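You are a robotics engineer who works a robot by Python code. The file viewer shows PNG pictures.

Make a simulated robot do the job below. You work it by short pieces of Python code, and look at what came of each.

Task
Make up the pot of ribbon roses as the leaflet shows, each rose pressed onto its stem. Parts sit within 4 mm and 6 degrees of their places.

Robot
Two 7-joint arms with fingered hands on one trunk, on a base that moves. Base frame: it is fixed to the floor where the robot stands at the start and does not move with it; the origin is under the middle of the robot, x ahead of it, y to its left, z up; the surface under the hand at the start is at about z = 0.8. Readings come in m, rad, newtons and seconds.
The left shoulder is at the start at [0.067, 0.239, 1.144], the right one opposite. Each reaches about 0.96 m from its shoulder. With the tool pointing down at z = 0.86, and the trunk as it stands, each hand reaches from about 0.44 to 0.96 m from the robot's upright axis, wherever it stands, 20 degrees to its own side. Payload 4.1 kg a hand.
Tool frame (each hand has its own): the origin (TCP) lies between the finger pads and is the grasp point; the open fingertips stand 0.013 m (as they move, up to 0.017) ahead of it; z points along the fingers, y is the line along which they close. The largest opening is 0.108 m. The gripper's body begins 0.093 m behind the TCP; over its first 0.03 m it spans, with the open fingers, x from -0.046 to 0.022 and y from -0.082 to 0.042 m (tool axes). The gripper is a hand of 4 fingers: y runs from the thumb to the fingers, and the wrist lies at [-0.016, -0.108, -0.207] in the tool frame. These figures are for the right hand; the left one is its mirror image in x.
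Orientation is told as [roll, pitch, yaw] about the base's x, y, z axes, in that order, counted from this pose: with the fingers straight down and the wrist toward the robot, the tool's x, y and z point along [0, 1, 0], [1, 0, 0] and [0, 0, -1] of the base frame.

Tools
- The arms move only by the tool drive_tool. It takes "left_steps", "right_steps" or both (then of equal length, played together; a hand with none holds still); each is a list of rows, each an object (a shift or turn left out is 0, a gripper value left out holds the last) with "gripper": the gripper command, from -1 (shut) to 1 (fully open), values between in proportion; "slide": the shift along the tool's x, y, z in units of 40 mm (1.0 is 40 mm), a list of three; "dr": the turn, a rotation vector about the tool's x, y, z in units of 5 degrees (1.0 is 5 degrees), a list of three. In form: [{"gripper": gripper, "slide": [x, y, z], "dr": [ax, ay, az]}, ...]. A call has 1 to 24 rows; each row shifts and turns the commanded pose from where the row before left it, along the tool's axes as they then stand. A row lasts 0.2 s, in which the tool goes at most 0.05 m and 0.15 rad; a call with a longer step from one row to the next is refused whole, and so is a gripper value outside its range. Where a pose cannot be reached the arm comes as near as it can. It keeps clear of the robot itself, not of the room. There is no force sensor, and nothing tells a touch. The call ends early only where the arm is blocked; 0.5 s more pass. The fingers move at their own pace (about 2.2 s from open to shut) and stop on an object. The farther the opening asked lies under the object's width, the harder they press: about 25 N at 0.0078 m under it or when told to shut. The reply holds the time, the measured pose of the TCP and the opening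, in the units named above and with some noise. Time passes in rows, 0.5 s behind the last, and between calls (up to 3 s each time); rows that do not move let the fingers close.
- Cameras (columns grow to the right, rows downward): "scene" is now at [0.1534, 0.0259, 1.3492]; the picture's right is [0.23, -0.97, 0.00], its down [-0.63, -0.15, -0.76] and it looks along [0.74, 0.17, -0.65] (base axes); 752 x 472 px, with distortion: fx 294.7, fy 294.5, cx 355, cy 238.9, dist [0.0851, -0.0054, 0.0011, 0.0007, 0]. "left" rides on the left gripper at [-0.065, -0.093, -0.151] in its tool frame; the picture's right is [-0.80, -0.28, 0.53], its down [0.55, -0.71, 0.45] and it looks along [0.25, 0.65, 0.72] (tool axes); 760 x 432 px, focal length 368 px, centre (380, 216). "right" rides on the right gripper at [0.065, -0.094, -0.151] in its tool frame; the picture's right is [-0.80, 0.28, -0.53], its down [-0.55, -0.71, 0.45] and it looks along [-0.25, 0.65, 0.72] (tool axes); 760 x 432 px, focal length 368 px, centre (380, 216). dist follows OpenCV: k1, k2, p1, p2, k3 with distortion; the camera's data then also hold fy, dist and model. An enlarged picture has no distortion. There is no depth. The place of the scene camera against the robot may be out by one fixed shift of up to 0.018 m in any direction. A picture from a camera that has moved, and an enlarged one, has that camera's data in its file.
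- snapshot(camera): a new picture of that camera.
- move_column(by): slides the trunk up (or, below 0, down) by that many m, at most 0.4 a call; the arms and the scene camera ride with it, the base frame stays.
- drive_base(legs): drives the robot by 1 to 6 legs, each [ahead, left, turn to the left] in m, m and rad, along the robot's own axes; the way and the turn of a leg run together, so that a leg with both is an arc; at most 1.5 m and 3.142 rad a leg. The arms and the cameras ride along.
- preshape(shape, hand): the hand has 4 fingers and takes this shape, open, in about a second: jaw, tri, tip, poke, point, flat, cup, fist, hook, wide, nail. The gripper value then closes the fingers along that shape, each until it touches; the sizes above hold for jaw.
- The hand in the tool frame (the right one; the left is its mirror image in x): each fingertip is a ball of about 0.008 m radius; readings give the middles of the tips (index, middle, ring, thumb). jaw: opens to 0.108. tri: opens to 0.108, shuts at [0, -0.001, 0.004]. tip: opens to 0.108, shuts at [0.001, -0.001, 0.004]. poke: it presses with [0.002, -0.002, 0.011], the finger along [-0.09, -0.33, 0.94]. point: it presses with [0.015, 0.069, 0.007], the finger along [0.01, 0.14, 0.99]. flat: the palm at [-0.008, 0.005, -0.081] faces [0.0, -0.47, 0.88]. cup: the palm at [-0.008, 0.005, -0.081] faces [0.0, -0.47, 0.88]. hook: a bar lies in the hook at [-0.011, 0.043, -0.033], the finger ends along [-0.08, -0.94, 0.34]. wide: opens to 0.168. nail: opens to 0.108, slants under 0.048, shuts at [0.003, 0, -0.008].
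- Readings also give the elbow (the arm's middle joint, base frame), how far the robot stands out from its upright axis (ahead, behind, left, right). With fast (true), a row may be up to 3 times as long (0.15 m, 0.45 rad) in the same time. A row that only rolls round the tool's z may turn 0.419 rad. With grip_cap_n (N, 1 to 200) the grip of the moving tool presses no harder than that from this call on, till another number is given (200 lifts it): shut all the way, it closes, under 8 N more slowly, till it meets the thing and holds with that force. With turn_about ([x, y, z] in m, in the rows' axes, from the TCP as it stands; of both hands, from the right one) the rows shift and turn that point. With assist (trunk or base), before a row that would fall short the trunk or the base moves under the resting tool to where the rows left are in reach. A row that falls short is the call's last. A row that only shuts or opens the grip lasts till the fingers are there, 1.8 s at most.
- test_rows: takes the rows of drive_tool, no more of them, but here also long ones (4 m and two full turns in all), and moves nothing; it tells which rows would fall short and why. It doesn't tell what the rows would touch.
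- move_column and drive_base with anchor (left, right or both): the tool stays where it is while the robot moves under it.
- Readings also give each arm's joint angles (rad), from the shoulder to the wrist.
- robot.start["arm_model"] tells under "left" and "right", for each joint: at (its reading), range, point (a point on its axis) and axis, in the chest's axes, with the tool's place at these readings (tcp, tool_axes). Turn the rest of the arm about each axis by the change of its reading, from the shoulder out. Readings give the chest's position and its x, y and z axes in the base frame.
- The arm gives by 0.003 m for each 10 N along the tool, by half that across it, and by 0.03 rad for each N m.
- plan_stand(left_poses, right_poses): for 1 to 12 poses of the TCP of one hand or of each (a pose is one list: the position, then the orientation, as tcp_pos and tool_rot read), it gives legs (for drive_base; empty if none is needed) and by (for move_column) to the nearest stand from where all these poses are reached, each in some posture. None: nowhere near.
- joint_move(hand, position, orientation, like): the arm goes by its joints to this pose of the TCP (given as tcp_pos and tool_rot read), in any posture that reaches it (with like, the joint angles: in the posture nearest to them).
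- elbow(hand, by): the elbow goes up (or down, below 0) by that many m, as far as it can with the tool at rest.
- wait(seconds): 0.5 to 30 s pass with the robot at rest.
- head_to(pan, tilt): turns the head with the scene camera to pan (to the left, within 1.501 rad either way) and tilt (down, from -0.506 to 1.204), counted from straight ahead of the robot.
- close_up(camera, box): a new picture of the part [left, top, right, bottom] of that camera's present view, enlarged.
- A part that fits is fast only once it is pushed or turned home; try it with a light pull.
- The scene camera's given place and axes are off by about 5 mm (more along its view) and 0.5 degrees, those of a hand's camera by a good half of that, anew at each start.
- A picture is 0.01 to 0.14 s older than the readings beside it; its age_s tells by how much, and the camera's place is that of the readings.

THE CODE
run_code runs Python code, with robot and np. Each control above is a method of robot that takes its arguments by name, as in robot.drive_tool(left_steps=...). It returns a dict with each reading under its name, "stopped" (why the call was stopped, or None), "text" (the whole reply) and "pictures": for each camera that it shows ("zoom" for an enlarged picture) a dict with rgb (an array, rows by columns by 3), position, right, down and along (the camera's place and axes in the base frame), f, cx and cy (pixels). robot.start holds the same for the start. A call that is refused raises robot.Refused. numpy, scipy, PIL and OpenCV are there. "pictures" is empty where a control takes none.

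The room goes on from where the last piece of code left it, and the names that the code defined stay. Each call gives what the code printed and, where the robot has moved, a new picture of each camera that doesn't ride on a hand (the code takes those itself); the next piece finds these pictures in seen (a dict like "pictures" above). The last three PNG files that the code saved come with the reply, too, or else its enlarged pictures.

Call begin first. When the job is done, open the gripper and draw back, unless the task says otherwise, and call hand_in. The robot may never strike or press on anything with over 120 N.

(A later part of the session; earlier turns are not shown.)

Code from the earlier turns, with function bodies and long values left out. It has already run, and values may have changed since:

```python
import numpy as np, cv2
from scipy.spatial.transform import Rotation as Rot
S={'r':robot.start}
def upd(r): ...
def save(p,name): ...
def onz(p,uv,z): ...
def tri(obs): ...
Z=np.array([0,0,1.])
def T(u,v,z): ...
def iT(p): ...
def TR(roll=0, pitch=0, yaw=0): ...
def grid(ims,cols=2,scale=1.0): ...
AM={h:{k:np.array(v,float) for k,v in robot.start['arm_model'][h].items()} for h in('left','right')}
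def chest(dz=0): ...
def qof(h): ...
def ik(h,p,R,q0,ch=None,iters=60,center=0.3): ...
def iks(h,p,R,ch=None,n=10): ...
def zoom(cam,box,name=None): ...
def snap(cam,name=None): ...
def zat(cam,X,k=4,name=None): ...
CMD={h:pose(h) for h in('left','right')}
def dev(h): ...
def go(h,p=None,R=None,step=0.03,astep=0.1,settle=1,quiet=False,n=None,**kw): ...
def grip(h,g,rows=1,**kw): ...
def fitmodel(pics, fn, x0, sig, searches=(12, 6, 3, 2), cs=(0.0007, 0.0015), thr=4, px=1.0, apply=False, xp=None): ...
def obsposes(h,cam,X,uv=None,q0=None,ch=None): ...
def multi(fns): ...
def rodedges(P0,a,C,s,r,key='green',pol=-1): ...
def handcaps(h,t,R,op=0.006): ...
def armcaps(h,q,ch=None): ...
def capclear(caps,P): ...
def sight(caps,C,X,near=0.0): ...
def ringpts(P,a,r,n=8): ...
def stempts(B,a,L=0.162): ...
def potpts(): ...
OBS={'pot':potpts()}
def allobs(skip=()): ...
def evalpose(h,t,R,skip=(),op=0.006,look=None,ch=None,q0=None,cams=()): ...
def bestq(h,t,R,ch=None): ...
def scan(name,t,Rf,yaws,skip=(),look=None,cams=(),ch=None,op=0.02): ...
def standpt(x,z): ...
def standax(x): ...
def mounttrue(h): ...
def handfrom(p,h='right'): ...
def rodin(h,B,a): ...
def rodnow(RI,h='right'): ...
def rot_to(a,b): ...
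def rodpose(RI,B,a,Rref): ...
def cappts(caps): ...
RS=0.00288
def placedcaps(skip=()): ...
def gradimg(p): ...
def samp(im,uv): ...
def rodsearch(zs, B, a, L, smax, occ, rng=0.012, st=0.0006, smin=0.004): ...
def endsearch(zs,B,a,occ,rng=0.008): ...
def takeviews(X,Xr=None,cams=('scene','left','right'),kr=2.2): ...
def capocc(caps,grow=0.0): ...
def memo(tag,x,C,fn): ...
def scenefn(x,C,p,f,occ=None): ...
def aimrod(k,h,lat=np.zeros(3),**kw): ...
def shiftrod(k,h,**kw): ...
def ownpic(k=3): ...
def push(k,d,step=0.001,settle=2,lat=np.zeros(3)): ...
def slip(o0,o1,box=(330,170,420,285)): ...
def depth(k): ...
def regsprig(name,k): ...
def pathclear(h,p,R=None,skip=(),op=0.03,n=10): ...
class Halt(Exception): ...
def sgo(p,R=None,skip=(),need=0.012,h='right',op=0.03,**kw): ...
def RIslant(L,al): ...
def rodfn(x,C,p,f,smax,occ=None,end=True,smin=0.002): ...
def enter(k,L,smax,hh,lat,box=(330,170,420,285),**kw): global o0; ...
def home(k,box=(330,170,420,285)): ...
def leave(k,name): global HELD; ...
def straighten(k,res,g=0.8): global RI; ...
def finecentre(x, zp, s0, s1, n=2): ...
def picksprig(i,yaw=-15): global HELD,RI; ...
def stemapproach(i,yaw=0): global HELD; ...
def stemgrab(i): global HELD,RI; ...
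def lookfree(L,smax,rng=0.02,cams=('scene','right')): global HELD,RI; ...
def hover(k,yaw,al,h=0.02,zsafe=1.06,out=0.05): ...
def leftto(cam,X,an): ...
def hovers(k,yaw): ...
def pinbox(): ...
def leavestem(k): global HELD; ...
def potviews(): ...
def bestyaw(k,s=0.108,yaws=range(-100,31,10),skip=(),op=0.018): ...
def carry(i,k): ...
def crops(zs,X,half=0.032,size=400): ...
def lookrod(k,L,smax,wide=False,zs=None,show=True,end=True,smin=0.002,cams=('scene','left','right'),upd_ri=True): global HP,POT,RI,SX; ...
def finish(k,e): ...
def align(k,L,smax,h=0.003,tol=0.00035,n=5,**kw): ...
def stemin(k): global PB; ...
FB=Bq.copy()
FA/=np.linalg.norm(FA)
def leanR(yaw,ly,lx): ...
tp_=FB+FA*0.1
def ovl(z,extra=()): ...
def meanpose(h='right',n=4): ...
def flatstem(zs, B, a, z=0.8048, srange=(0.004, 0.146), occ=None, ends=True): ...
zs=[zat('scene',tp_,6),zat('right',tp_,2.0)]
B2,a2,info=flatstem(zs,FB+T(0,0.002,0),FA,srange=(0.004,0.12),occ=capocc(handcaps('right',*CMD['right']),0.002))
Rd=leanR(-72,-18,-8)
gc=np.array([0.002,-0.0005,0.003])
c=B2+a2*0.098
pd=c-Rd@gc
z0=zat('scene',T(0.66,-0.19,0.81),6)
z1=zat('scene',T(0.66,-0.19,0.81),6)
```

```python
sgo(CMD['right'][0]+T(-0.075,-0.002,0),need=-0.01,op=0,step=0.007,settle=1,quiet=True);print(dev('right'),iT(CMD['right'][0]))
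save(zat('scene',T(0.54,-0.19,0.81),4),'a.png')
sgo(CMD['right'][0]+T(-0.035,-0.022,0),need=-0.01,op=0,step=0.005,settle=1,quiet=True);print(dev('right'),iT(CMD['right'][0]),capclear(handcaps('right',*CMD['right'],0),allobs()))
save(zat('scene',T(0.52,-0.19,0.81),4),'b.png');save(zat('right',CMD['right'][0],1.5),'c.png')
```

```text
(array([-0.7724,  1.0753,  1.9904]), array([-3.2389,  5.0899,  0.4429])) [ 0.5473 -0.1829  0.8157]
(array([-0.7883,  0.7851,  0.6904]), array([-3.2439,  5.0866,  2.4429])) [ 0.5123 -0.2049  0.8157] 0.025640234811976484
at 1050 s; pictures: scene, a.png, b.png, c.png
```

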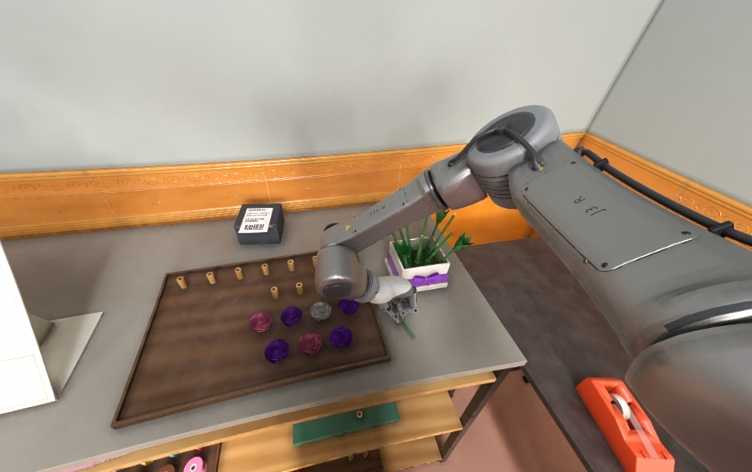

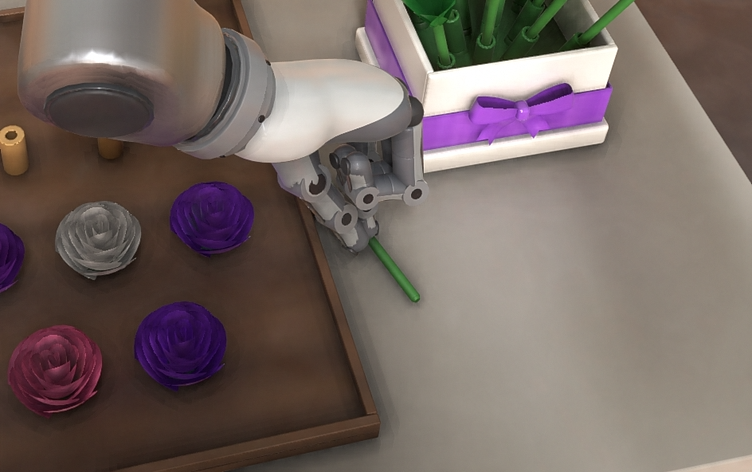

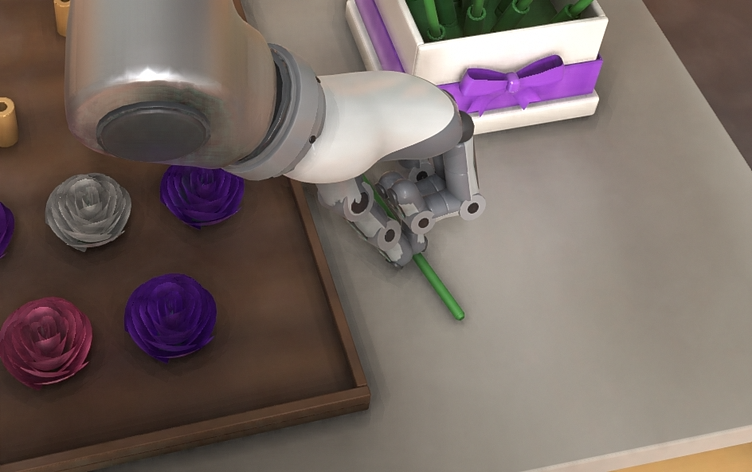

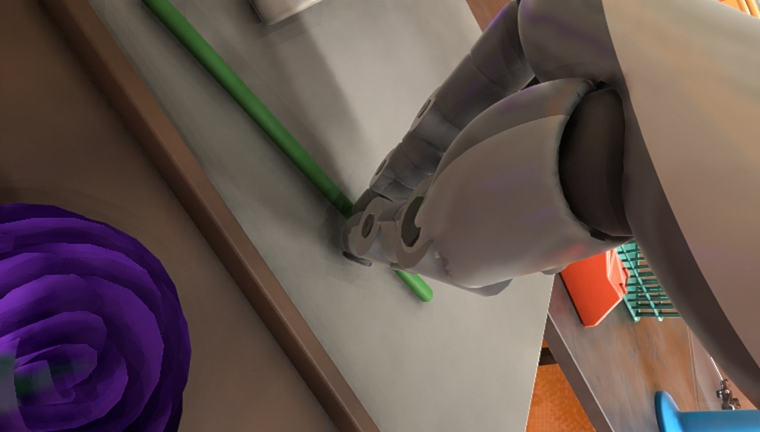

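```python
go('right',CMD['right'][0]+T(0,0,0.012),step=0.003,settle=0)
sgo(CMD['right'][0]+T(-0.01,0.04,0.085),need=0.005,op=0,step=0.02,settle=2)
zs=[zat('scene',T(0.53,-0.2,0.81),4,'a.png'),snap('right','b.png')]
```

```text
at 1057 s; pictures: scene, a.png, b.png
```

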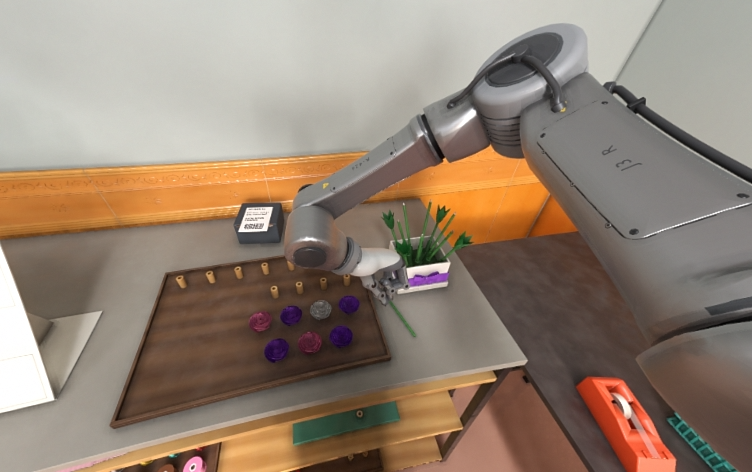

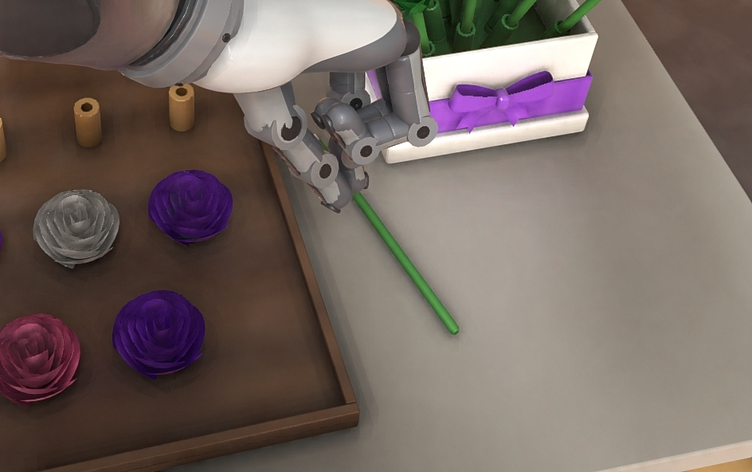

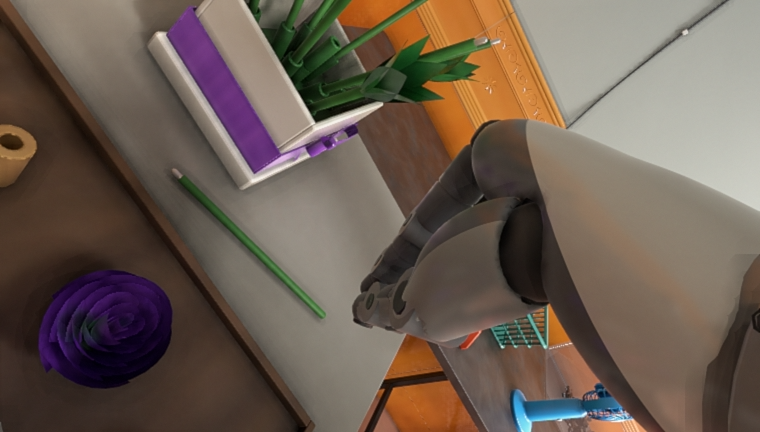

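```python
s,r_=zs
Bq,e=tri([(s,(456,331)),(r_,(323,316))]);print(iT(Bq),e);Gq=onz(r_,(182,179),0.8047);print(iT(Gq))
a0=Gq-Bq;a0[2]=0;a0/=np.linalg.norm(a0)
zs=[s,zat('right',(Bq+Gq)/2,2)]
B2,a2,info=flatstem(zs,Bq,a0,occ=capocc(handcaps('right',*CMD['right']),0.002));an2=np.degrees(np.arctan2(*iT(a2)[1::-1]));print(iT(B2),an2,info)
print([iT(onz(s,uv,0.8156)).round(4) for uv in[(357,404),(300,225)]])
for s_ in(0.05,0.06,0.07,0.08,0.09):
    t=B2+a2*s_;t[2]=0.803;R=TR(0,0,an2-90);b=bestq('right',t,R)
    print(s_,iT(t).round(3),b[0].round(2),round(capclear(handcaps('right',t,R,0.03),allobs())*1000),round(capclear(armcaps('right',b[1]),allobs())*1000))
```

```text
[ 0.4674 -0.2249  0.8033] [0.77, 0.77]
[ 0.6084 -0.1848  0.8047]
[ 0.4673 -0.2244  0.8045] 15.150913274089753 [('scene', 41, 41, 0.32), ('right', 60, 60, 0.47)]
[array([ 0.4321, -0.1561,  0.8156]), array([ 0.545 , -0.1555,  0.8156])]
0.05 [ 0.516 -0.211  0.803] 0.52 48 65
0.06 [ 0.525 -0.209  0.803] 0.52 39 58
0.07 [ 0.535 -0.206  0.803] 0.52 29 53
0.08 [ 0.544 -0.203  0.803] 0.53 20 47
0.09 [ 0.554 -0.201  0.803] 0.54 11 43
at 1059 s; pictures: 2009_zoom.png
```

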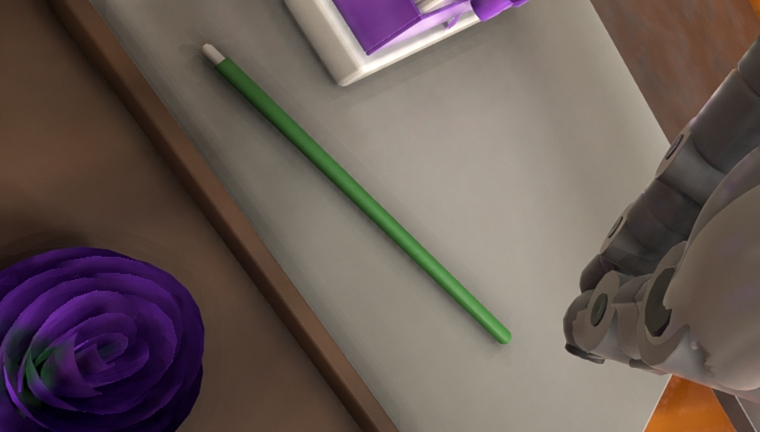

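```python
Rn=TR(0,0,an2-90);tn=B2+a2*0.075;tn[2]=0.803
sgo(T(0.49,-0.2,0.89),Rn,need=0.02,op=0.11)
upd(robot.preshape(shape='nail',hand='right'));r=grip('right',-0.72,rows=2);print(r['right_opening'],r['right_fingertips'])
sgo(tn+[0,0,0.03],need=0.008,op=0.03,step=0.015,settle=2)
FB,FA=B2,a2
save(ovl(zat('scene',tn+[0,0,0.02],6)),'a.png');save(ovl(zat('right',tn,2)),'b.png')
```

```text
0.0168 [[0.0017, 0.0154, -0.0074], [-0.0089, -0.0044, -0.0508], [-0.027, -0.0078, -0.0603], [0.001, -0.0159, -0.0088]]
at 1068 s; pictures: scene, a.png, b.png
```

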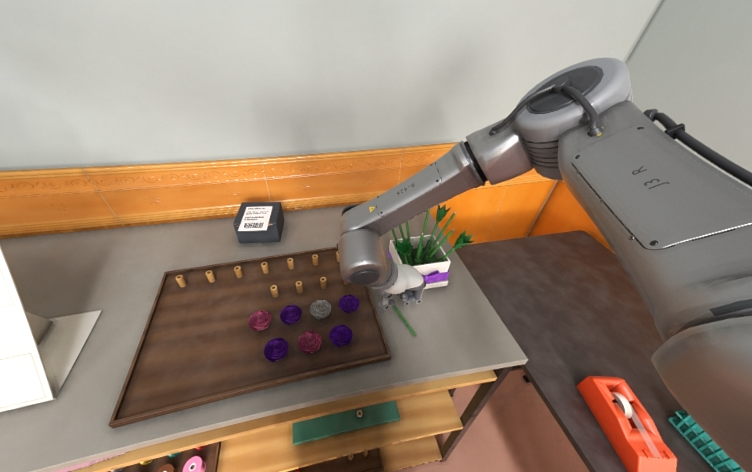

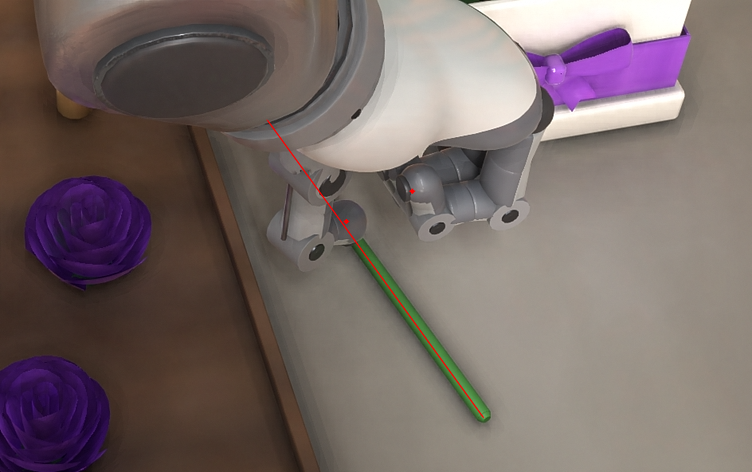

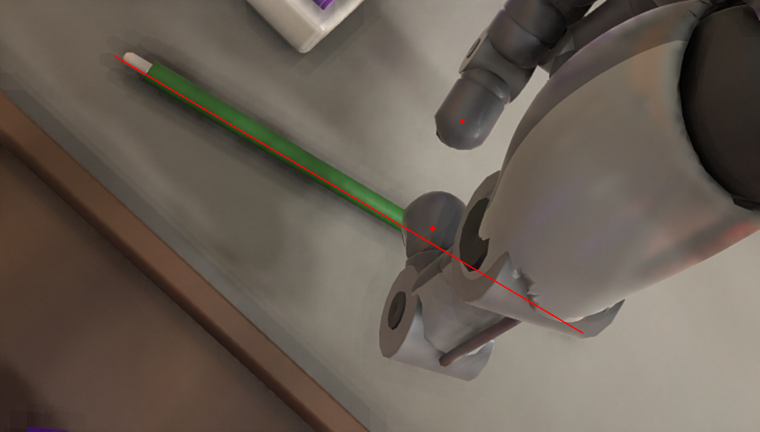

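```python
tn2=tn+Rn[:,1]*0.001
go('right',tn2+[0,0,0.006],step=0.006,settle=2);print((meanpose(n=3)-CMD['right'][0])*1000)
save(ovl(zat('scene',tn+[0,0,0.02],6)),'a.png');save(ovl(zat('right',tn,2)),'b.png')
```

```text
[ 0.3834  0.7579 -1.    ]
at 1071 s; pictures: scene, a.png, b.png
```

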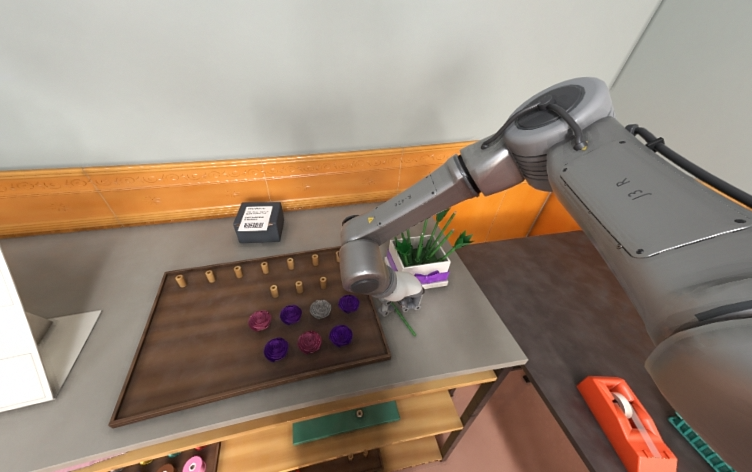

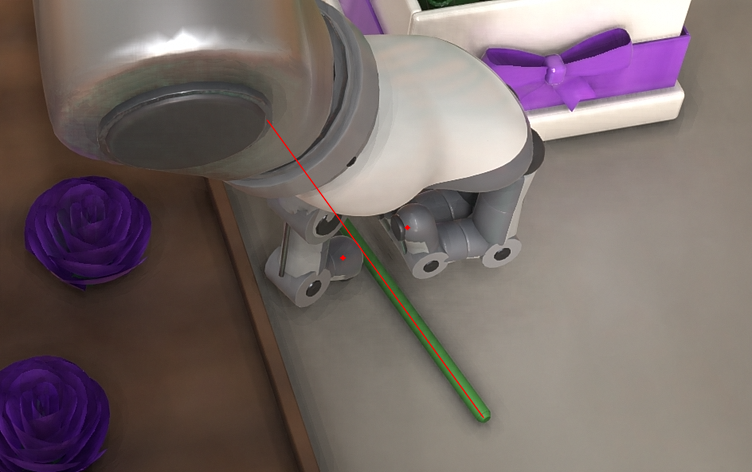

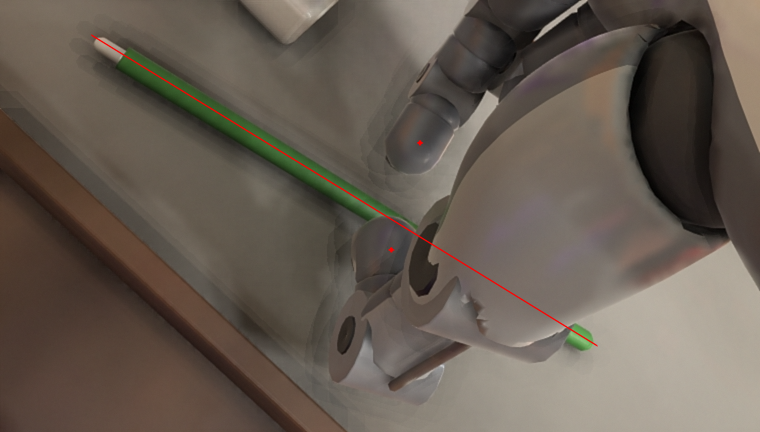

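```python
for zt in(0.8065,0.805,0.8035,0.802,0.8005):
    p=CMD['right'][0].copy();p[2]=zt;go('right',p,step=0.002,settle=2,quiet=True);d=(meanpose(n=3)-p)*1000;print(zt,d.round(1),np.array(S['r']['right_fingertips'])[[0,3]].round(4).tolist())
    if d[2]>0.7: break
save(ovl(zat('right',tn,2.5)),'a.png')
```

```text
0.8065 [-1.2  0.9 -0.4] [[0.0021, 0.0151, -0.0081], [0.001, -0.0159, -0.0088]]
0.805 [0.1 0.8 0.3] [[0.0021, 0.0151, -0.0081], [0.001, -0.0159, -0.0088]]
0.8035 [-0.7  1.   0.6] [[0.0021, 0.0151, -0.0081], [0.001, -0.0159, -0.0088]]
0.802 [ 0.2 -0.1  0.1] [[0.0021, 0.0151, -0.0081], [0.001, -0.0159, -0.0088]]
0.8005 [-0.2  1.6  1.1] [[0.0018, 0.0153, -0.0073], [0.001, -0.0159, -0.0088]]
at 1082 s; pictures: scene, a.png
```

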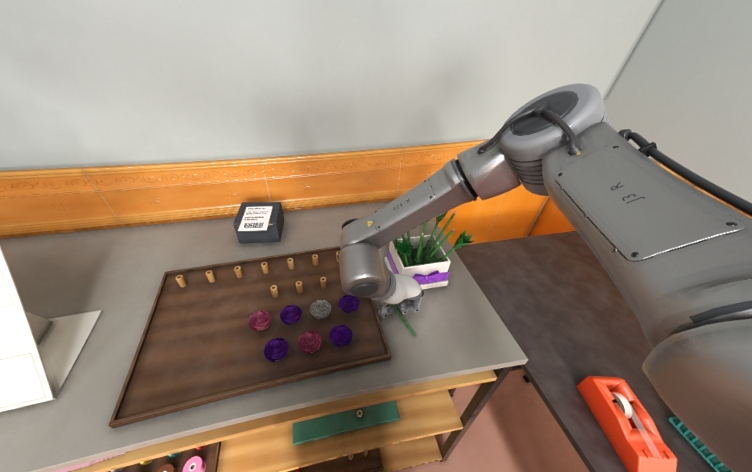

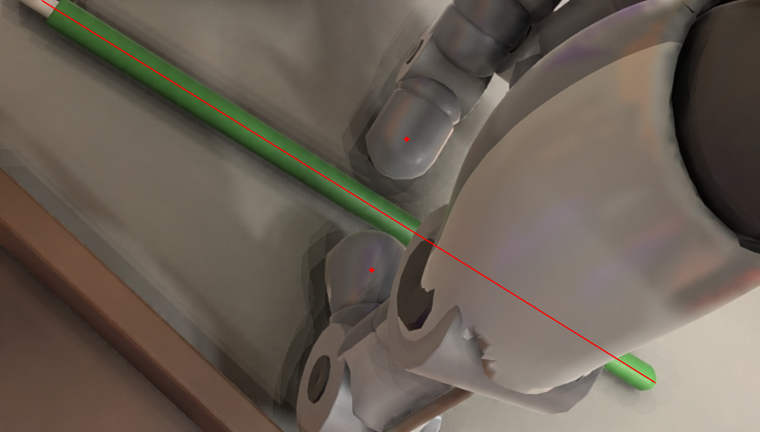

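```python
p=CMD['right'][0].copy();p[2]=0.7993;go('right',p,step=0.002,settle=2,quiet=True);d=(meanpose(n=3)-p)*1000;print(d.round(1),np.array(S['r']['right_fingertips'])[[0,3]].round(4).tolist())
if d[2]>1.3:
    r=grip('right',-1,rows=3,grip_cap_n=5);print(r['right_opening'],np.array(S['r']['right_fingertips'])[[0,3]].round(4).tolist(),dev('right'))
    save(ovl(zat('right',tn,2.5)),'a.png')
    go('right',CMD['right'][0]+[0,0,0.012],step=0.006,settle=2);r=S['r'];print(r['right_opening'],np.array(S['r']['right_fingertips'])[[0,3]].round(4).tolist())
    save(ovl(zat('right',tn,2.5)),'b.png');save(ovl(zat('scene',tn+[0,0,0.02],6)),'c.png')
```

```text
[-0.3  1.8  2. ] [[0.002, 0.016, -0.0078], [0.001, -0.0159, -0.0088]]
0.0 [[0.0023, 0.0083, -0.0083], [0.0021, -0.008, -0.0084]] (array([-0.2483,  1.9526,  1.6   ]), array([-2.0095,  3.6002, -0.639 ]))
0.0 [[0.0023, 0.0083, -0.0083], [0.0021, -0.008, -0.0084]]
at 1087 s; pictures: scene, a.png, b.png, c.png
```

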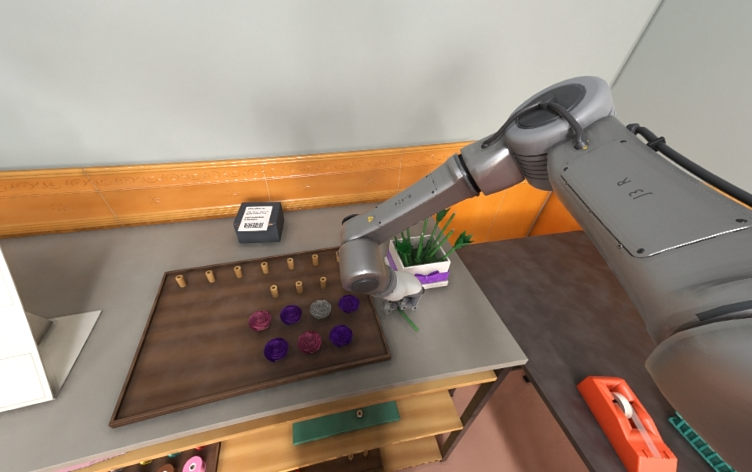

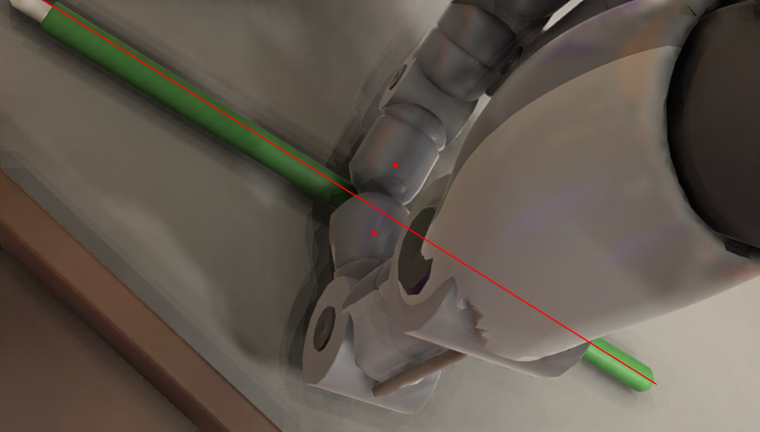

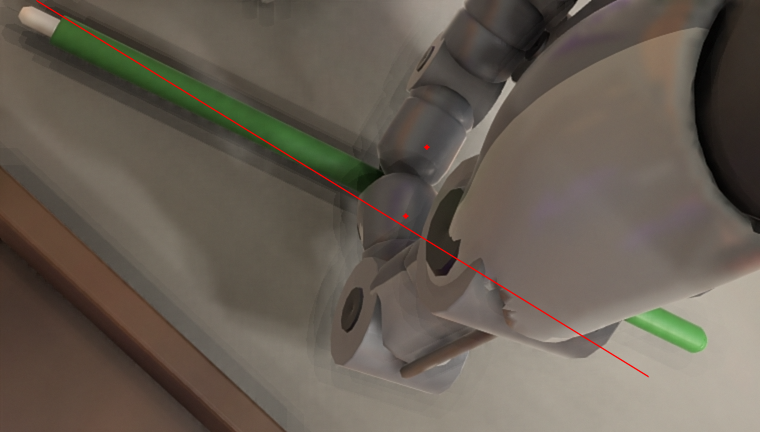

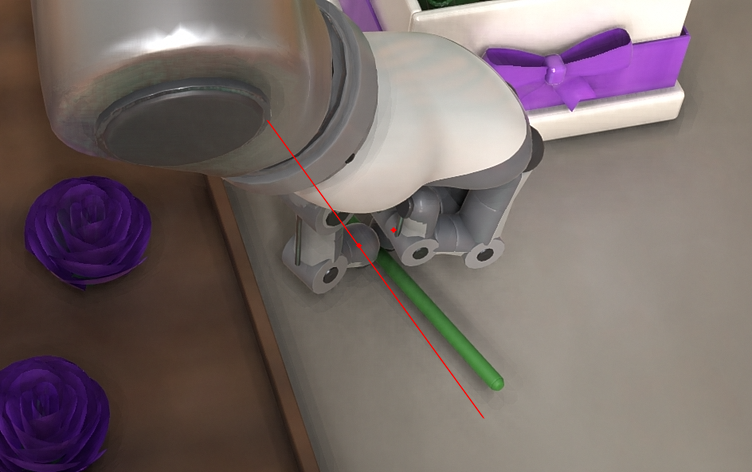

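```python
o0=zoom('right',[200,150,560,355])
p=CMD['right'][0]
sgo(T(0.50,-0.235,p[2]),need=-0.02,op=0,step=0.012,settle=0)
sgo(T(0.462,-0.295,p[2]),TR(0,0,-36),need=-0.02,op=0,step=0.012,astep=0.07,settle=2)
o1=zoom('right',[200,150,560,355]);save(grid([o0['rgb'],o1['rgb']],2,0.8),'a.png');print(qof('right'),S['r']['right_fingertips'])
```

```text
[ 1.616  0.935 -2.243  2.201 -2.482  1.255 -0.55 ] [[0.0023, 0.0083, -0.0083], [-0.0091, -0.0035, -0.0614], [-0.0269, -0.0057, -0.069], [0.0021, -0.008, -0.0084]]
at 1091 s; pictures: scene, a.png
```

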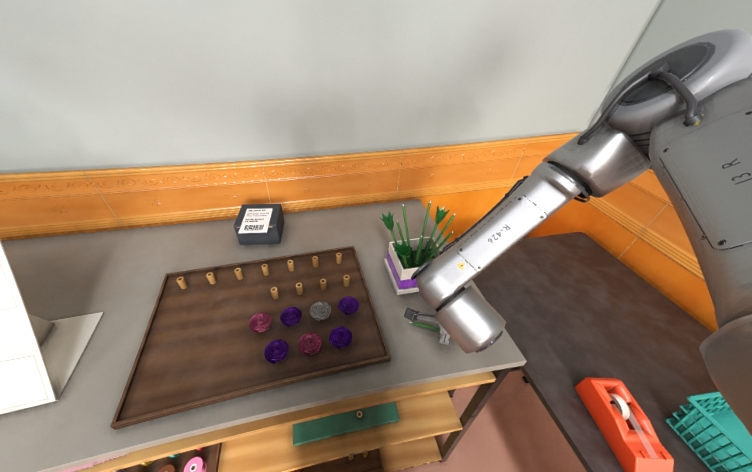

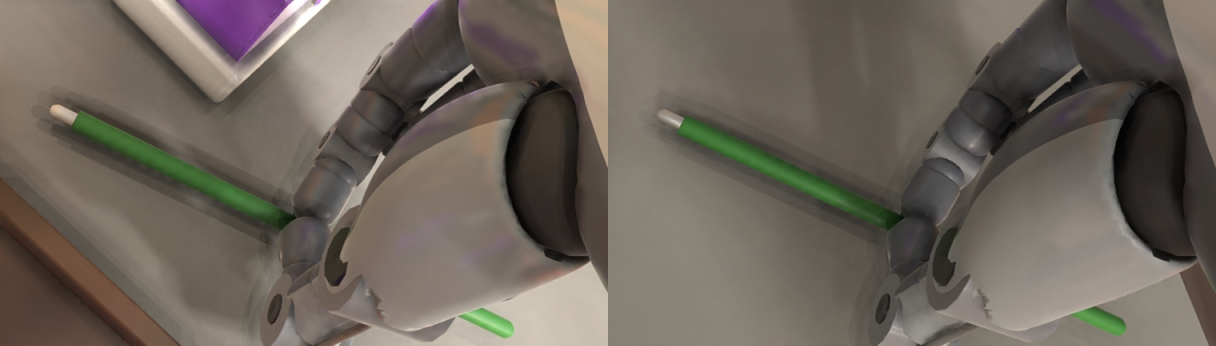

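```python
p=CMD['right'][0].copy();p[2]=0.8018;go('right',p,step=0.004,settle=2,quiet=True);print(dev('right'))
grip('right',-0.72,rows=2);go('right',p+[0,0,0.03],step=0.008,settle=2)
z=zat('right',p,1.6,'a.png');zs_=zat('scene',T(0.68,-0.02,0.83),3,'b.png')
def HR(hd,dn=0):  # tool x up, tool z heading hd (deg), pointing dn deg down
    return TR(0,0,hd-90)@Rot.from_euler('y',90-dn,degrees=True).as_matrix()
print(iT(HR(54)[:,0]),iT(HR(54)[:,2]))
for t in(T(0.641,-0.11,0.96),T(0.641,-0.01,0.96)):
  for hd in(20,35,50,65,80):
    R=HR(hd);o=iks('right',t,R,n=8)
    print(iT(t).round(2),hd,[(round(m,2),q.round(1).tolist(),round(capclear(handcaps('right',t,R,0.02)+armcaps('right',q),allobs())*1000)) for m,q in o[:2]])
```

```text
(array([-0.3233,  1.1023,  1.6   ]), array([-4.0367,  2.9504, -5.6815]))
[0. 0. 1.] [ 0.5878  0.809  -0.    ]
[ 0.64 -0.11  0.96] 20 [(np.float64(0.19), [0.1, -0.0, -0.5, 1.7, -1.3, -0.8, 2.8], 10), (np.float64(0.12), [1.8, 0.1, -2.4, 1.8, -2.6, 1.8, 1.3], 10)]
[ 0.64 -0.11  0.96] 35 [(np.float64(0.4), [0.0, -0.0, -0.4, 1.8, -1.0, -0.5, 2.5], -9), (np.float64(0.39), [1.0, 0.8, -1.7, 1.9, -0.7, -1.6, -2.6], -9)]
[ 0.64 -0.11  0.96] 50 [(np.float64(0.59), [0.1, 0.2, -0.4, 1.9, -0.5, -0.4, 2.3], -21), (np.float64(0.48), [0.9, 0.9, -1.6, 1.9, -0.9, -1.2, -2.5], -21)]
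[ 0.64 -0.11  0.96] 65 [(np.float64(0.7), [0.2, 0.5, -0.3, 1.7, -2.2, 0.2, -2.0], -29), (np.float64(0.7), [0.2, 0.4, -0.2, 1.7, -1.9, 0.2, -2.3], -29)]
[ 0.64 -0.11  0.96] 80 [(np.float64(0.8), [0.7, 1.0, -1.1, 1.6, -2.1, -0.3, -1.5], -32), (np.float64(0.72), [0.3, 0.7, -0.7, 1.8, 0.1, 0.0, 2.2], -32)]
[ 0.64 -0.01  0.96] 20 [(np.float64(0.21), [1.8, -0.0, -2.3, 1.6, -2.4, 1.8, 1.2], 104), (np.float64(0.09), [0.2, -0.1, -0.7, 1.6, -1.4, -1.1, 2.9], 104)]
[ 0.64 -0.01  0.96] 35 [(np.float64(0.25), [0.1, -0.1, -0.6, 1.7, -1.2, -0.7, 2.7], 82), (np.float64(0.13), [1.9, 0.0, -2.4, 1.8, -2.7, 1.8, 1.3], 82)]
[ 0.64 -0.01  0.96] 50 [(np.float64(0.45), [1.1, 0.7, -1.8, 1.8, -0.7, -1.4, -2.6], 68), (np.float64(0.42), [0.1, 0.0, -0.5, 1.8, -0.8, -0.4, 2.4], 68)]
[ 0.64 -0.01  0.96] 65 [(np.float64(0.64), [0.2, 0.2, -0.6, 1.8, -0.4, -0.3, 2.2], 59), (np.float64(0.54), [0.9, 0.8, -1.6, 1.7, -1.0, -0.9, -2.5], 59)]
[ 0.64 -0.01  0.96] 80 [(np.float64(0.82), [0.6, 0.7, -0.8, 1.6, -2.0, -0.1, -1.8], 15), (np.float64(0.74), [0.3, 0.5, -0.7, 1.8, -0.0, -0.1, 2.2], 15)]
at 1095 s; pictures: scene, a.png, b.png
```

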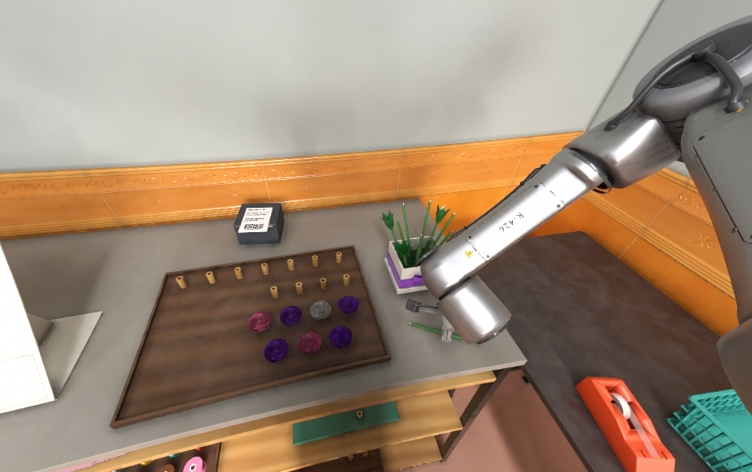

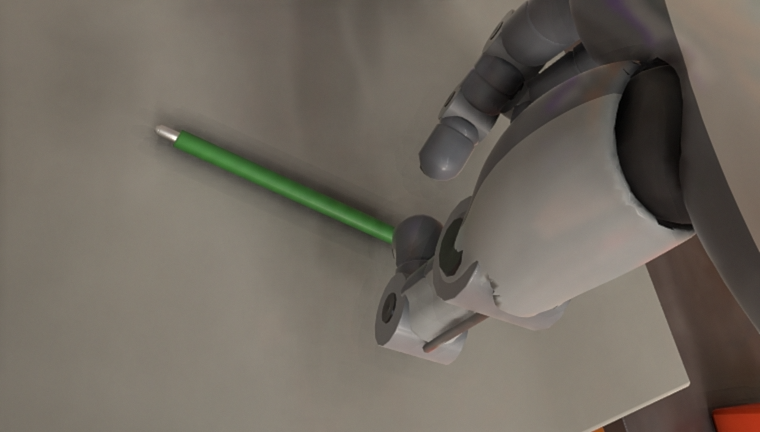

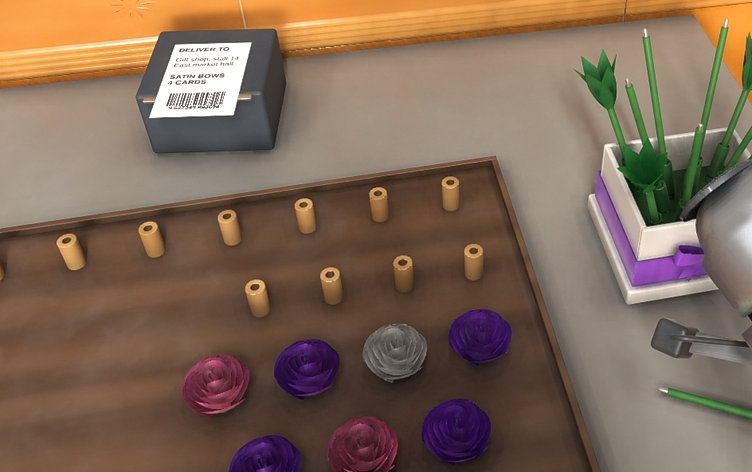

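```python
print(AM['right']['range'].round(2).tolist())
SOCK=[onz(zs_,uv,0.8365) for uv in[(473,248),(403,260),(330,272),(255,285)]];print([iT(x).round(4) for x in SOCK])
def follow(h,way,q):
    mm=9;p0,Ra=way[0]
    for p,R in way[1:]:
        rv=Rot.from_matrix(Ra.T@R).as_rotvec()
        for s in np.linspace(0,1,9)[1:]:
            q,e,m=ik(h,p0+(p-p0)*s,Ra@Rot.from_rotvec(rv*s).as_matrix(),q,iters=12,center=0.15);mm=min(mm,m if e<0.003 else -1)
        p0,Ra=p,R
    return mm,q
for k in(1,3):
  t=SOCK[k]+[0,0,0.125]
  for dn in(0,25):
    for hd in(-10,5,20,35,60,80):
        way=[CMD['right'],(T(0.48,-0.15,1.02),TR(0,0,-45)),(t+[0,0,0.06],HR(hd,dn)),(t,HR(hd,dn))]
        m,q=follow('right',way,qof('right'));print(k,dn,hd,round(m,2),q.round(1),round(capclear(handcaps('right',t,HR(hd,dn),0.02)+armcaps('right',q),allobs())*1000))
```

```text
[[-1.15, 2.97], [-0.4, 2.57], [-2.57, 2.57], [0.03, 2.51], [-2.86, 2.86], [-2.01, 2.01], [-3.0, 3.0]]
[array([ 0.6452, -0.1032,  0.8365]), array([ 0.6437, -0.0436,  0.8365]), array([0.6427, 0.0167, 0.8365]), array([0.641 , 0.077 , 0.8365])]
1 0 -10 0.11 [ 1.8 -0.1 -2.3  1.3 -2.   1.9  1.1] 110
1 0 5 0.1 [ 1.8 -0.  -2.3  1.5 -2.2  1.8  1.2] 95
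1 0 20 0.09 [ 1.8  0.  -2.4  1.7 -2.5  1.8  1.2] 71
1 0 35 -1 [ 1.8  0.1 -2.5  1.8 -2.7  1.8  1.3] 49
1 0 60 -1 [ 0.1  0.2 -0.2  1.8 -2.5  0.4 -2. ] 31
1 0 80 -1 [ 0.6  0.8 -0.8  1.6 -2.3 -0.1 -1.5] -7
1 25 -10 0.25 [ 1.9  0.1 -2.2  1.4 -1.9  1.7  0.7] 110
1 25 5 0.25 [ 1.9  0.2 -2.1  1.6 -2.1  1.6  0.8] 95
1 25 20 0.25 [ 1.9  0.3 -2.1  1.8 -2.4  1.6  0.7] 71
1 25 35 0.15 [ 1.9  0.4 -2.2  2.  -2.7  1.5  0.7] 51
1 25 60 -1 [ 0.5  0.7 -0.5  2.  -2.9  1.  -1.2] 36
1 25 80 0.09 [ 0.8  0.9 -0.9  1.8 -2.5  0.4 -1.2] 11
3 0 -10 0.08 [ 1.7 -0.3 -2.2  0.9 -2.1  1.9  0.8] 204
3 0 5 0.14 [ 1.8 -0.2 -2.2  1.2 -2.2  1.8  0.9] 213
3 0 20 0.16 [ 1.8 -0.2 -2.2  1.4 -2.4  1.8  1. ] 189
3 0 35 0.11 [ 1.9 -0.1 -2.3  1.6 -2.6  1.7  1.2] 168
3 0 60 -1 [ 2.  -0.2 -2.6  1.8 -2.9  1.6  1.5] 149
3 0 80 -1 [ 0.5  0.4 -0.6  1.6 -2.4  0.1 -1.7] 73
3 25 -10 0.23 [ 1.9 -0.2 -2.1  1.  -1.8  1.7  0.5] 220
3 25 5 0.25 [ 1.9 -0.1 -2.1  1.3 -2.   1.6  0.6] 213
3 25 20 0.25 [ 1.9  0.  -2.1  1.5 -2.2  1.6  0.6] 190
3 25 35 0.25 [ 1.9  0.2 -2.1  1.7 -2.5  1.5  0.6] 170
3 25 60 -1 [ 1.9  0.3 -2.2  1.9 -2.9  1.2  0.7] 153
3 25 80 0.0 [ 0.8  0.6 -0.9  1.8 -2.7  0.7 -1.2] 67
at 1095 s; pictures: none, as the robot has not moved
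```

```python
c0,C0=chest()
for dz in(-0.08,-0.15,-0.22):
  for k in(2,3):
    t=SOCK[k]+[0,0,0.125];o=[]
    for hd in(-10,5,20,35,50):
        R=HR(hd,0);ch=(c0+[0,0,dz],C0);q,e,m=ik('right',t,R,[1.8,-0.2,-2.2,1.4,-2.4,1.8,1.],ch,iters=50)
        o.append((hd,round(float(m),2),round(capclear(handcaps('right',t,R,0.02)+armcaps('right',q,ch),allobs())*1000),q.round(1).tolist() if hd==20 else ''))
    print(dz,k,o)
```

```text
-0.08 2 [(-10, 0.15, 170, ''), (5, 0.22, 154, ''), (20, 0.27, 129, [2.0, 0.0, -2.3, 1.7, -2.3, 1.7, 1.1]), (35, 0.23, 108, ''), (50, 0.0, 94, '')]
-0.08 3 [(-10, 0.11, 204, ''), (5, 0.21, 213, ''), (20, 0.28, 189, [2.0, -0.1, -2.2, 1.6, -2.3, 1.7, 1.0]), (35, 0.31, 168, ''), (50, 0.07, 154, '')]
-0.15 2 [(-10, 0.19, 170, ''), (5, 0.27, 154, ''), (20, 0.32, 129, [2.2, 0.1, -2.2, 1.8, -2.3, 1.7, 1.1]), (35, 0.29, 108, ''), (50, 0.0, 94, '')]
-0.15 3 [(-10, 0.16, 204, ''), (5, 0.26, 213, ''), (20, 0.33, 189, [2.2, 0.0, -2.1, 1.7, -2.2, 1.7, 1.0]), (35, 0.37, 168, ''), (50, 0.1, 154, '')]
-0.22 2 [(-10, 0.22, 170, ''), (5, 0.31, 154, ''), (20, 0.36, 129, [2.3, 0.2, -2.2, 1.9, -2.2, 1.6, 1.0]), (35, 0.32, 108, ''), (50, 0.0, 94, '')]
-0.22 3 [(-10, 0.19, 204, ''), (5, 0.29, 213, ''), (20, 0.37, 189, [2.3, 0.1, -2.1, 1.7, -2.2, 1.6, 0.9]), (35, 0.41, 168, ''), (50, 0.11, 154, '')]
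at 1095 s; pictures: none, as the robot has not moved
```

```python
G_=onz(z,(177,138),0.8047);M_=onz(z,(390,236),0.8047);a0=(G_-M_)/np.linalg.norm(G_-M_);B0=G_-a0*0.15
print(iT(G_),iT(B0),np.degrees(np.arctan2(*iT(a0)[1::-1])))
an3=np.degrees(np.arctan2(*iT(a0)[1::-1]));Rn=TR(0,0,an3-90);tn=B0+a0*0.128;tn[2]=0.803
sgo(tn+[0,0,0.025],Rn,need=0.008,op=0.03,step=0.015,settle=3);print(capclear(handcaps('right',tn,Rn,0.03),allobs()))
zs=[zat('right',tn,2),zat('scene',tn,5)]
B2,a2,info=flatstem(zs[:1],B0,a0,occ=capocc(handcaps('right',*CMD['right'],0.03),0.004));print(iT(B2),np.degrees(np.arctan2(*iT(a2)[1::-1])),info)
FB,FA=B2,a2;save(ovl(zs[0]),'a.png');save(ovl(zs[1]),'b.png')
```

```text
[ 0.4985 -0.2293  0.8047] [ 0.4232 -0.359   0.8047] 59.853768941528415
Traceback (most recent call last):
  File "code174", line 4, in <module>
    sgo(tn+[0,0,0.025],Rn,need=0.008,op=0.03,step=0.015,settle=3);print(capclear(handcaps('right',tn,Rn,0.03),allobs()))
    ~~~^^^^^^^^^^^^^^^^^^^^^^^^^^^^^^^^^^^^^^^^^^^^^^^^^^^^^^^^^^
  File "code105", line 13, in sgo
    if c<need: raise Halt('clearance %.1f mm'%(c*1000))
               ^^^^^^^^^^^^^^^^^^^^^^^^^^^^^^^^^^^^^^^^
Halt: clearance 7.0 mm
at 1095 s; pictures: none, as the robot has not moved
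```

```python
print(capclear(handcaps('right',tn,Rn,0.03),allobs()))
sgo(tn+[0,0,0.025],Rn,need=0.005,op=0.03,step=0.015,settle=3)
zs=[zat('right',tn,2),zat('scene',tn,5)]
B2,a2,info=flatstem(zs[:1],B0,a0,occ=capocc(handcaps('right',*CMD['right'],0.03),0.004));print(iT(B2),np.degrees(np.arctan2(*iT(a2)[1::-1])),info)
FB,FA=B2,a2;save(ovl(zs[0]),'a.png');save(ovl(zs[1]),'b.png')
```

```text
0.05446101772251834
[ 0.4234 -0.3591  0.8048] 60.02059661829363 [('right', 10, 8, 0.22)]
at 1097 s; pictures: scene, a.png, b.png
```

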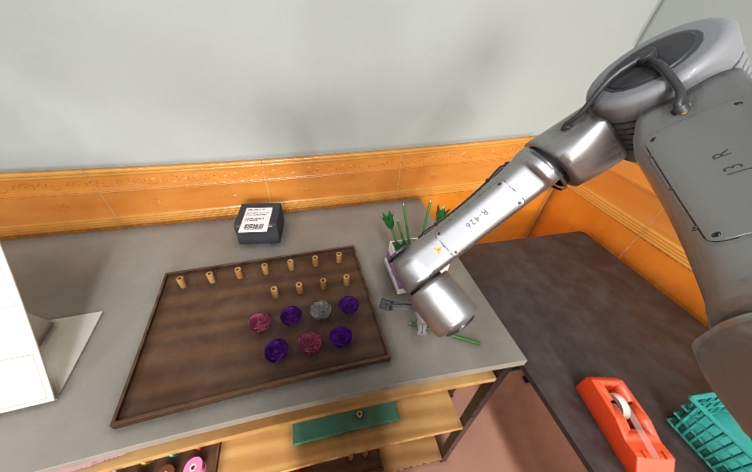

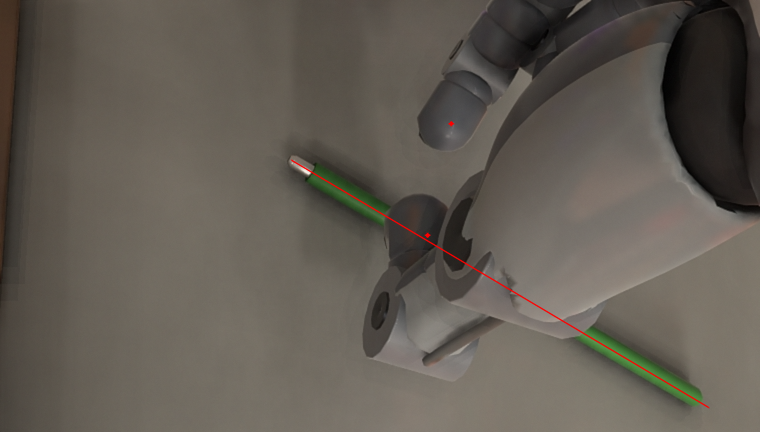

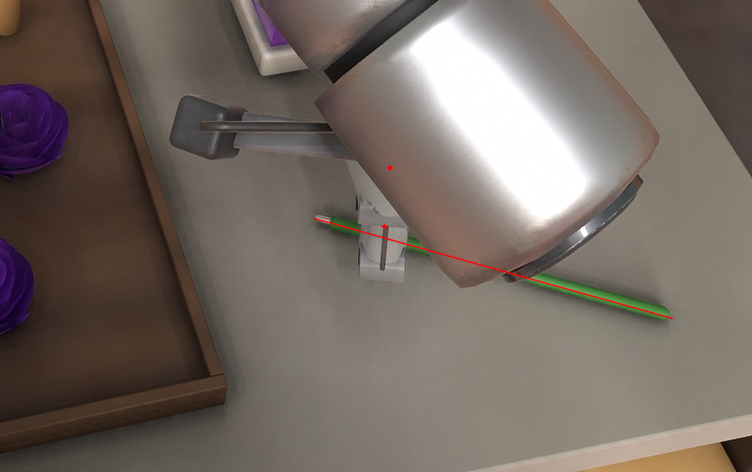

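```python
p=tn+Rn[:,1]*0.0005
go('right',np.r_[p[:2],0.805],step=0.006,settle=1)
for zt in(0.802,0.8005,0.799):
    go('right',np.r_[p[:2],zt],step=0.002,settle=2,quiet=True);d=(meanpose(n=2)-CMD['right'][0])*1000;print(zt,d.round(1))
    if d[2]>1.5: break
r=grip('right',-1,rows=3,grip_cap_n=5);print(r['right_opening'],np.array(S['r']['right_fingertips'])[[0,3]].round(4).tolist())
o0=zoom('right',[240,190,600,395])
go('right',CMD['right'][0]+[0,0,0.025],step=0.006,settle=2)
o1=zoom('right',[240,190,600,395]);upd(robot.wait(seconds=3));o2=zoom('right',[240,190,600,395]);save(grid([o0['rgb'],o1['rgb'],o2['rgb'],zat('scene',tn,5)['rgb']],2,0.8),'a.png')
```

```text
0.802 [-0.4  2.3  1. ]
0.8005 [-1.2  1.6  1.1]
0.799 [1.  1.1 1.6]
0.0 [[0.0029, 0.008, -0.0076], [0.0022, -0.0062, -0.0085]]
at 1110 s; pictures: scene, a.png
```

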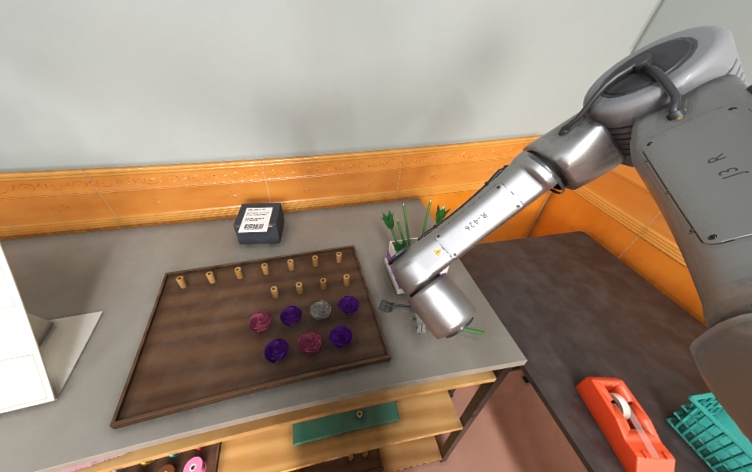

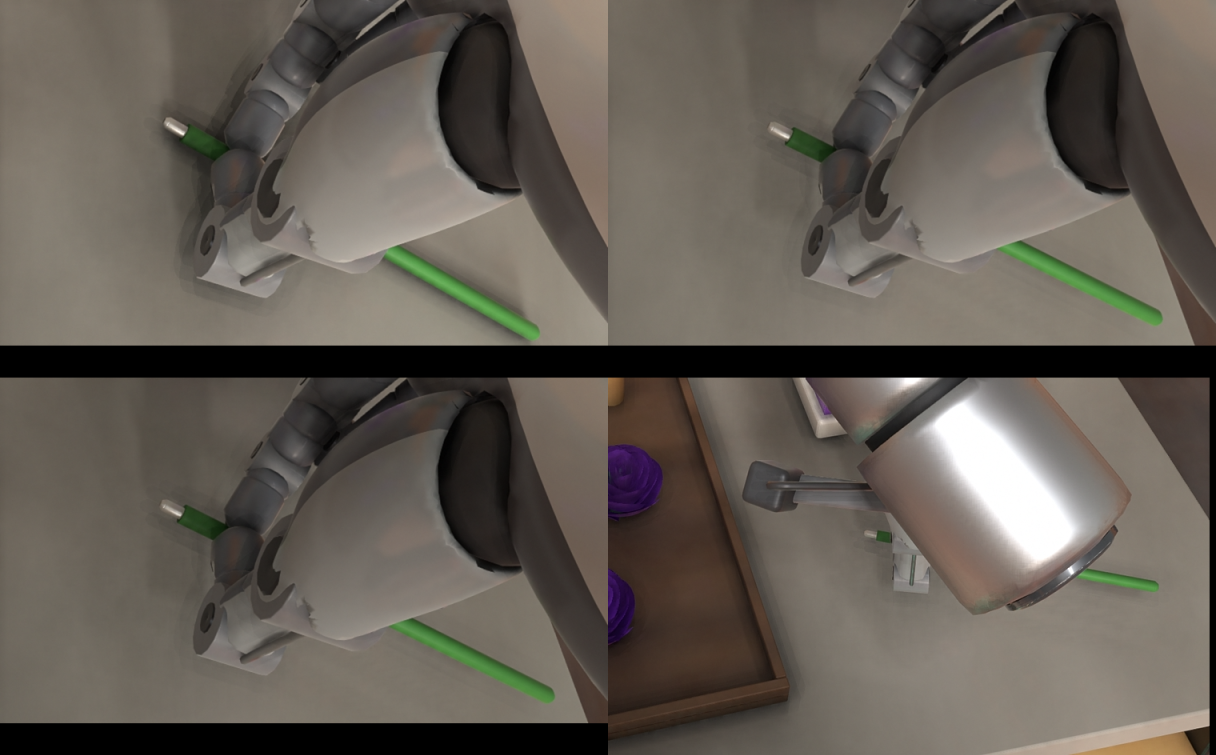

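```python
RI=(np.array([-0.128,0.008,-0.002]),np.array([1,-0.06,0])/np.hypot(1,0.06));HELD=[(RI[0],RI[0]+RI[1]*0.158,0.003)]
OBS['roses']=np.vstack([ringpts(T(u,v,0.845),Z,0.028,8) for u,v in[(0.565,-0.105),(0.565,-0.045),(0.565,0.015),(0.565,0.075),(0.49,-0.08),(0.49,-0.02),(0.49,0.04)]])
OBS['box']=np.array([T(u,v,z) for u in(0.79,0.84,0.89) for v in(0.07,0.13,0.19) for z in(0.85,0.907)])
go('right',CMD['right'][0]+[0,0,0.07],step=0.015,settle=0)
sgo(T(0.52,-0.08,0.93),TR(0,0,-45),step=0.02,astep=0.06,settle=0)
sgo(T(0.58,0.04,0.99),TR(0,0,-55),step=0.02,astep=0.06,settle=1)
print(qof('right'),slip(o2,zoom('right',[240,190,600,395]),(190,130,290,200)))
c0,C0=chest();ch=(c0+[0,0,-0.12],C0);Xk=SOCK[3]+[0,0,0.02]
tR=SOCK[3]+[0,0,0.125];qR=ik('right',tR,HR(25),[2,-0.1,-2.2,1.6,-2.3,1.7,1.],ch)[0];rc=handcaps('right',tR,HR(25),0.02)+armcaps('right',qR,ch)
RP=np.vstack([[a+(b-a)*s for s in np.linspace(0,1,6)] for a,b,r in rc])
for cam in[T(0.70,0.33,1.12),T(0.75,0.30,1.15),T(0.65,0.36,1.15),T(0.8,0.3,1.12)]:
    for m,a,pn,Rn,q in obsposes('left',cam,Xk,ch=ch)[:3]:
        caps=handcaps('left',pn,Rn,0.02)+armcaps('left',q,ch)
        print(iT(cam).round(2),round(m,2),a,iT(pn).round(2),q.round(1),'obs',round(capclear(caps,allobs())*1000),'right',round(capclear(caps,RP)*1000),'sight',round(sight(rc+caps[:-4][:10],cam,Xk)*1000))
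print(qof('left'))
```

```text
[ 1.894  0.333 -1.765  1.417 -1.627  1.602 -0.77 ] (-1, 1, 0.72)
[0.7  0.33 1.12] 0.6 140 [0.71 0.15 1.06] [ 1.7  1.  -1.9  1.  -0.   1.4  0.5] obs 109 right 115 sight 35
[0.7  0.33 1.12] 0.6 120 [0.74 0.16 1.04] [ 1.7  0.9 -2.   0.9  0.   1.4  0.8] obs 101 right 127 sight 35
[0.7  0.33 1.12] 0.59 160 [0.68 0.15 1.07] [ 1.8  1.  -1.9  1.2 -0.1  1.4  0.2] obs 111 right 108 sight 35
[0.75 0.3  1.15] 0.3 -60 [0.64 0.27 1.  ] [ 1.7  1.  -1.9  0.9 -0.6  1.7 -2.4] obs 67 right 169 sight 35
[0.75 0.3  1.15] 0.28 -80 [0.62 0.25 1.02] [ 1.7  1.1 -2.   1.  -0.5  1.7 -2. ] obs 79 right 156 sight 35
[0.75 0.3  1.15] 0.28 -180 [0.68 0.13 1.09] [ 1.8  0.9 -1.9  0.9 -0.1  1.7 -0.1] obs 137 right 119 sight 35
[0.65 0.36 1.15] 0.69 -180 [0.62 0.18 1.1 ] [ 1.8  1.3 -1.9  1.5 -0.2  1.3 -0.2] obs 91 right 141 sight 35
[0.65 0.36 1.15] 0.69 -160 [0.59 0.19 1.09] [ 1.8  1.4 -1.9  1.6 -0.3  1.3 -0.5] obs 94 right 136 sight 35
[0.65 0.36 1.15] 0.68 -80 [0.56 0.28 1.  ] [ 1.6  1.4 -1.8  1.5 -0.6  1.3 -2. ] obs 33 right 185 sight 35
[ 1.892  1.552 -2.054  1.038 -0.476  1.878 -2.276]
at 1116 s; pictures: scene, 2112_zoom.png
```

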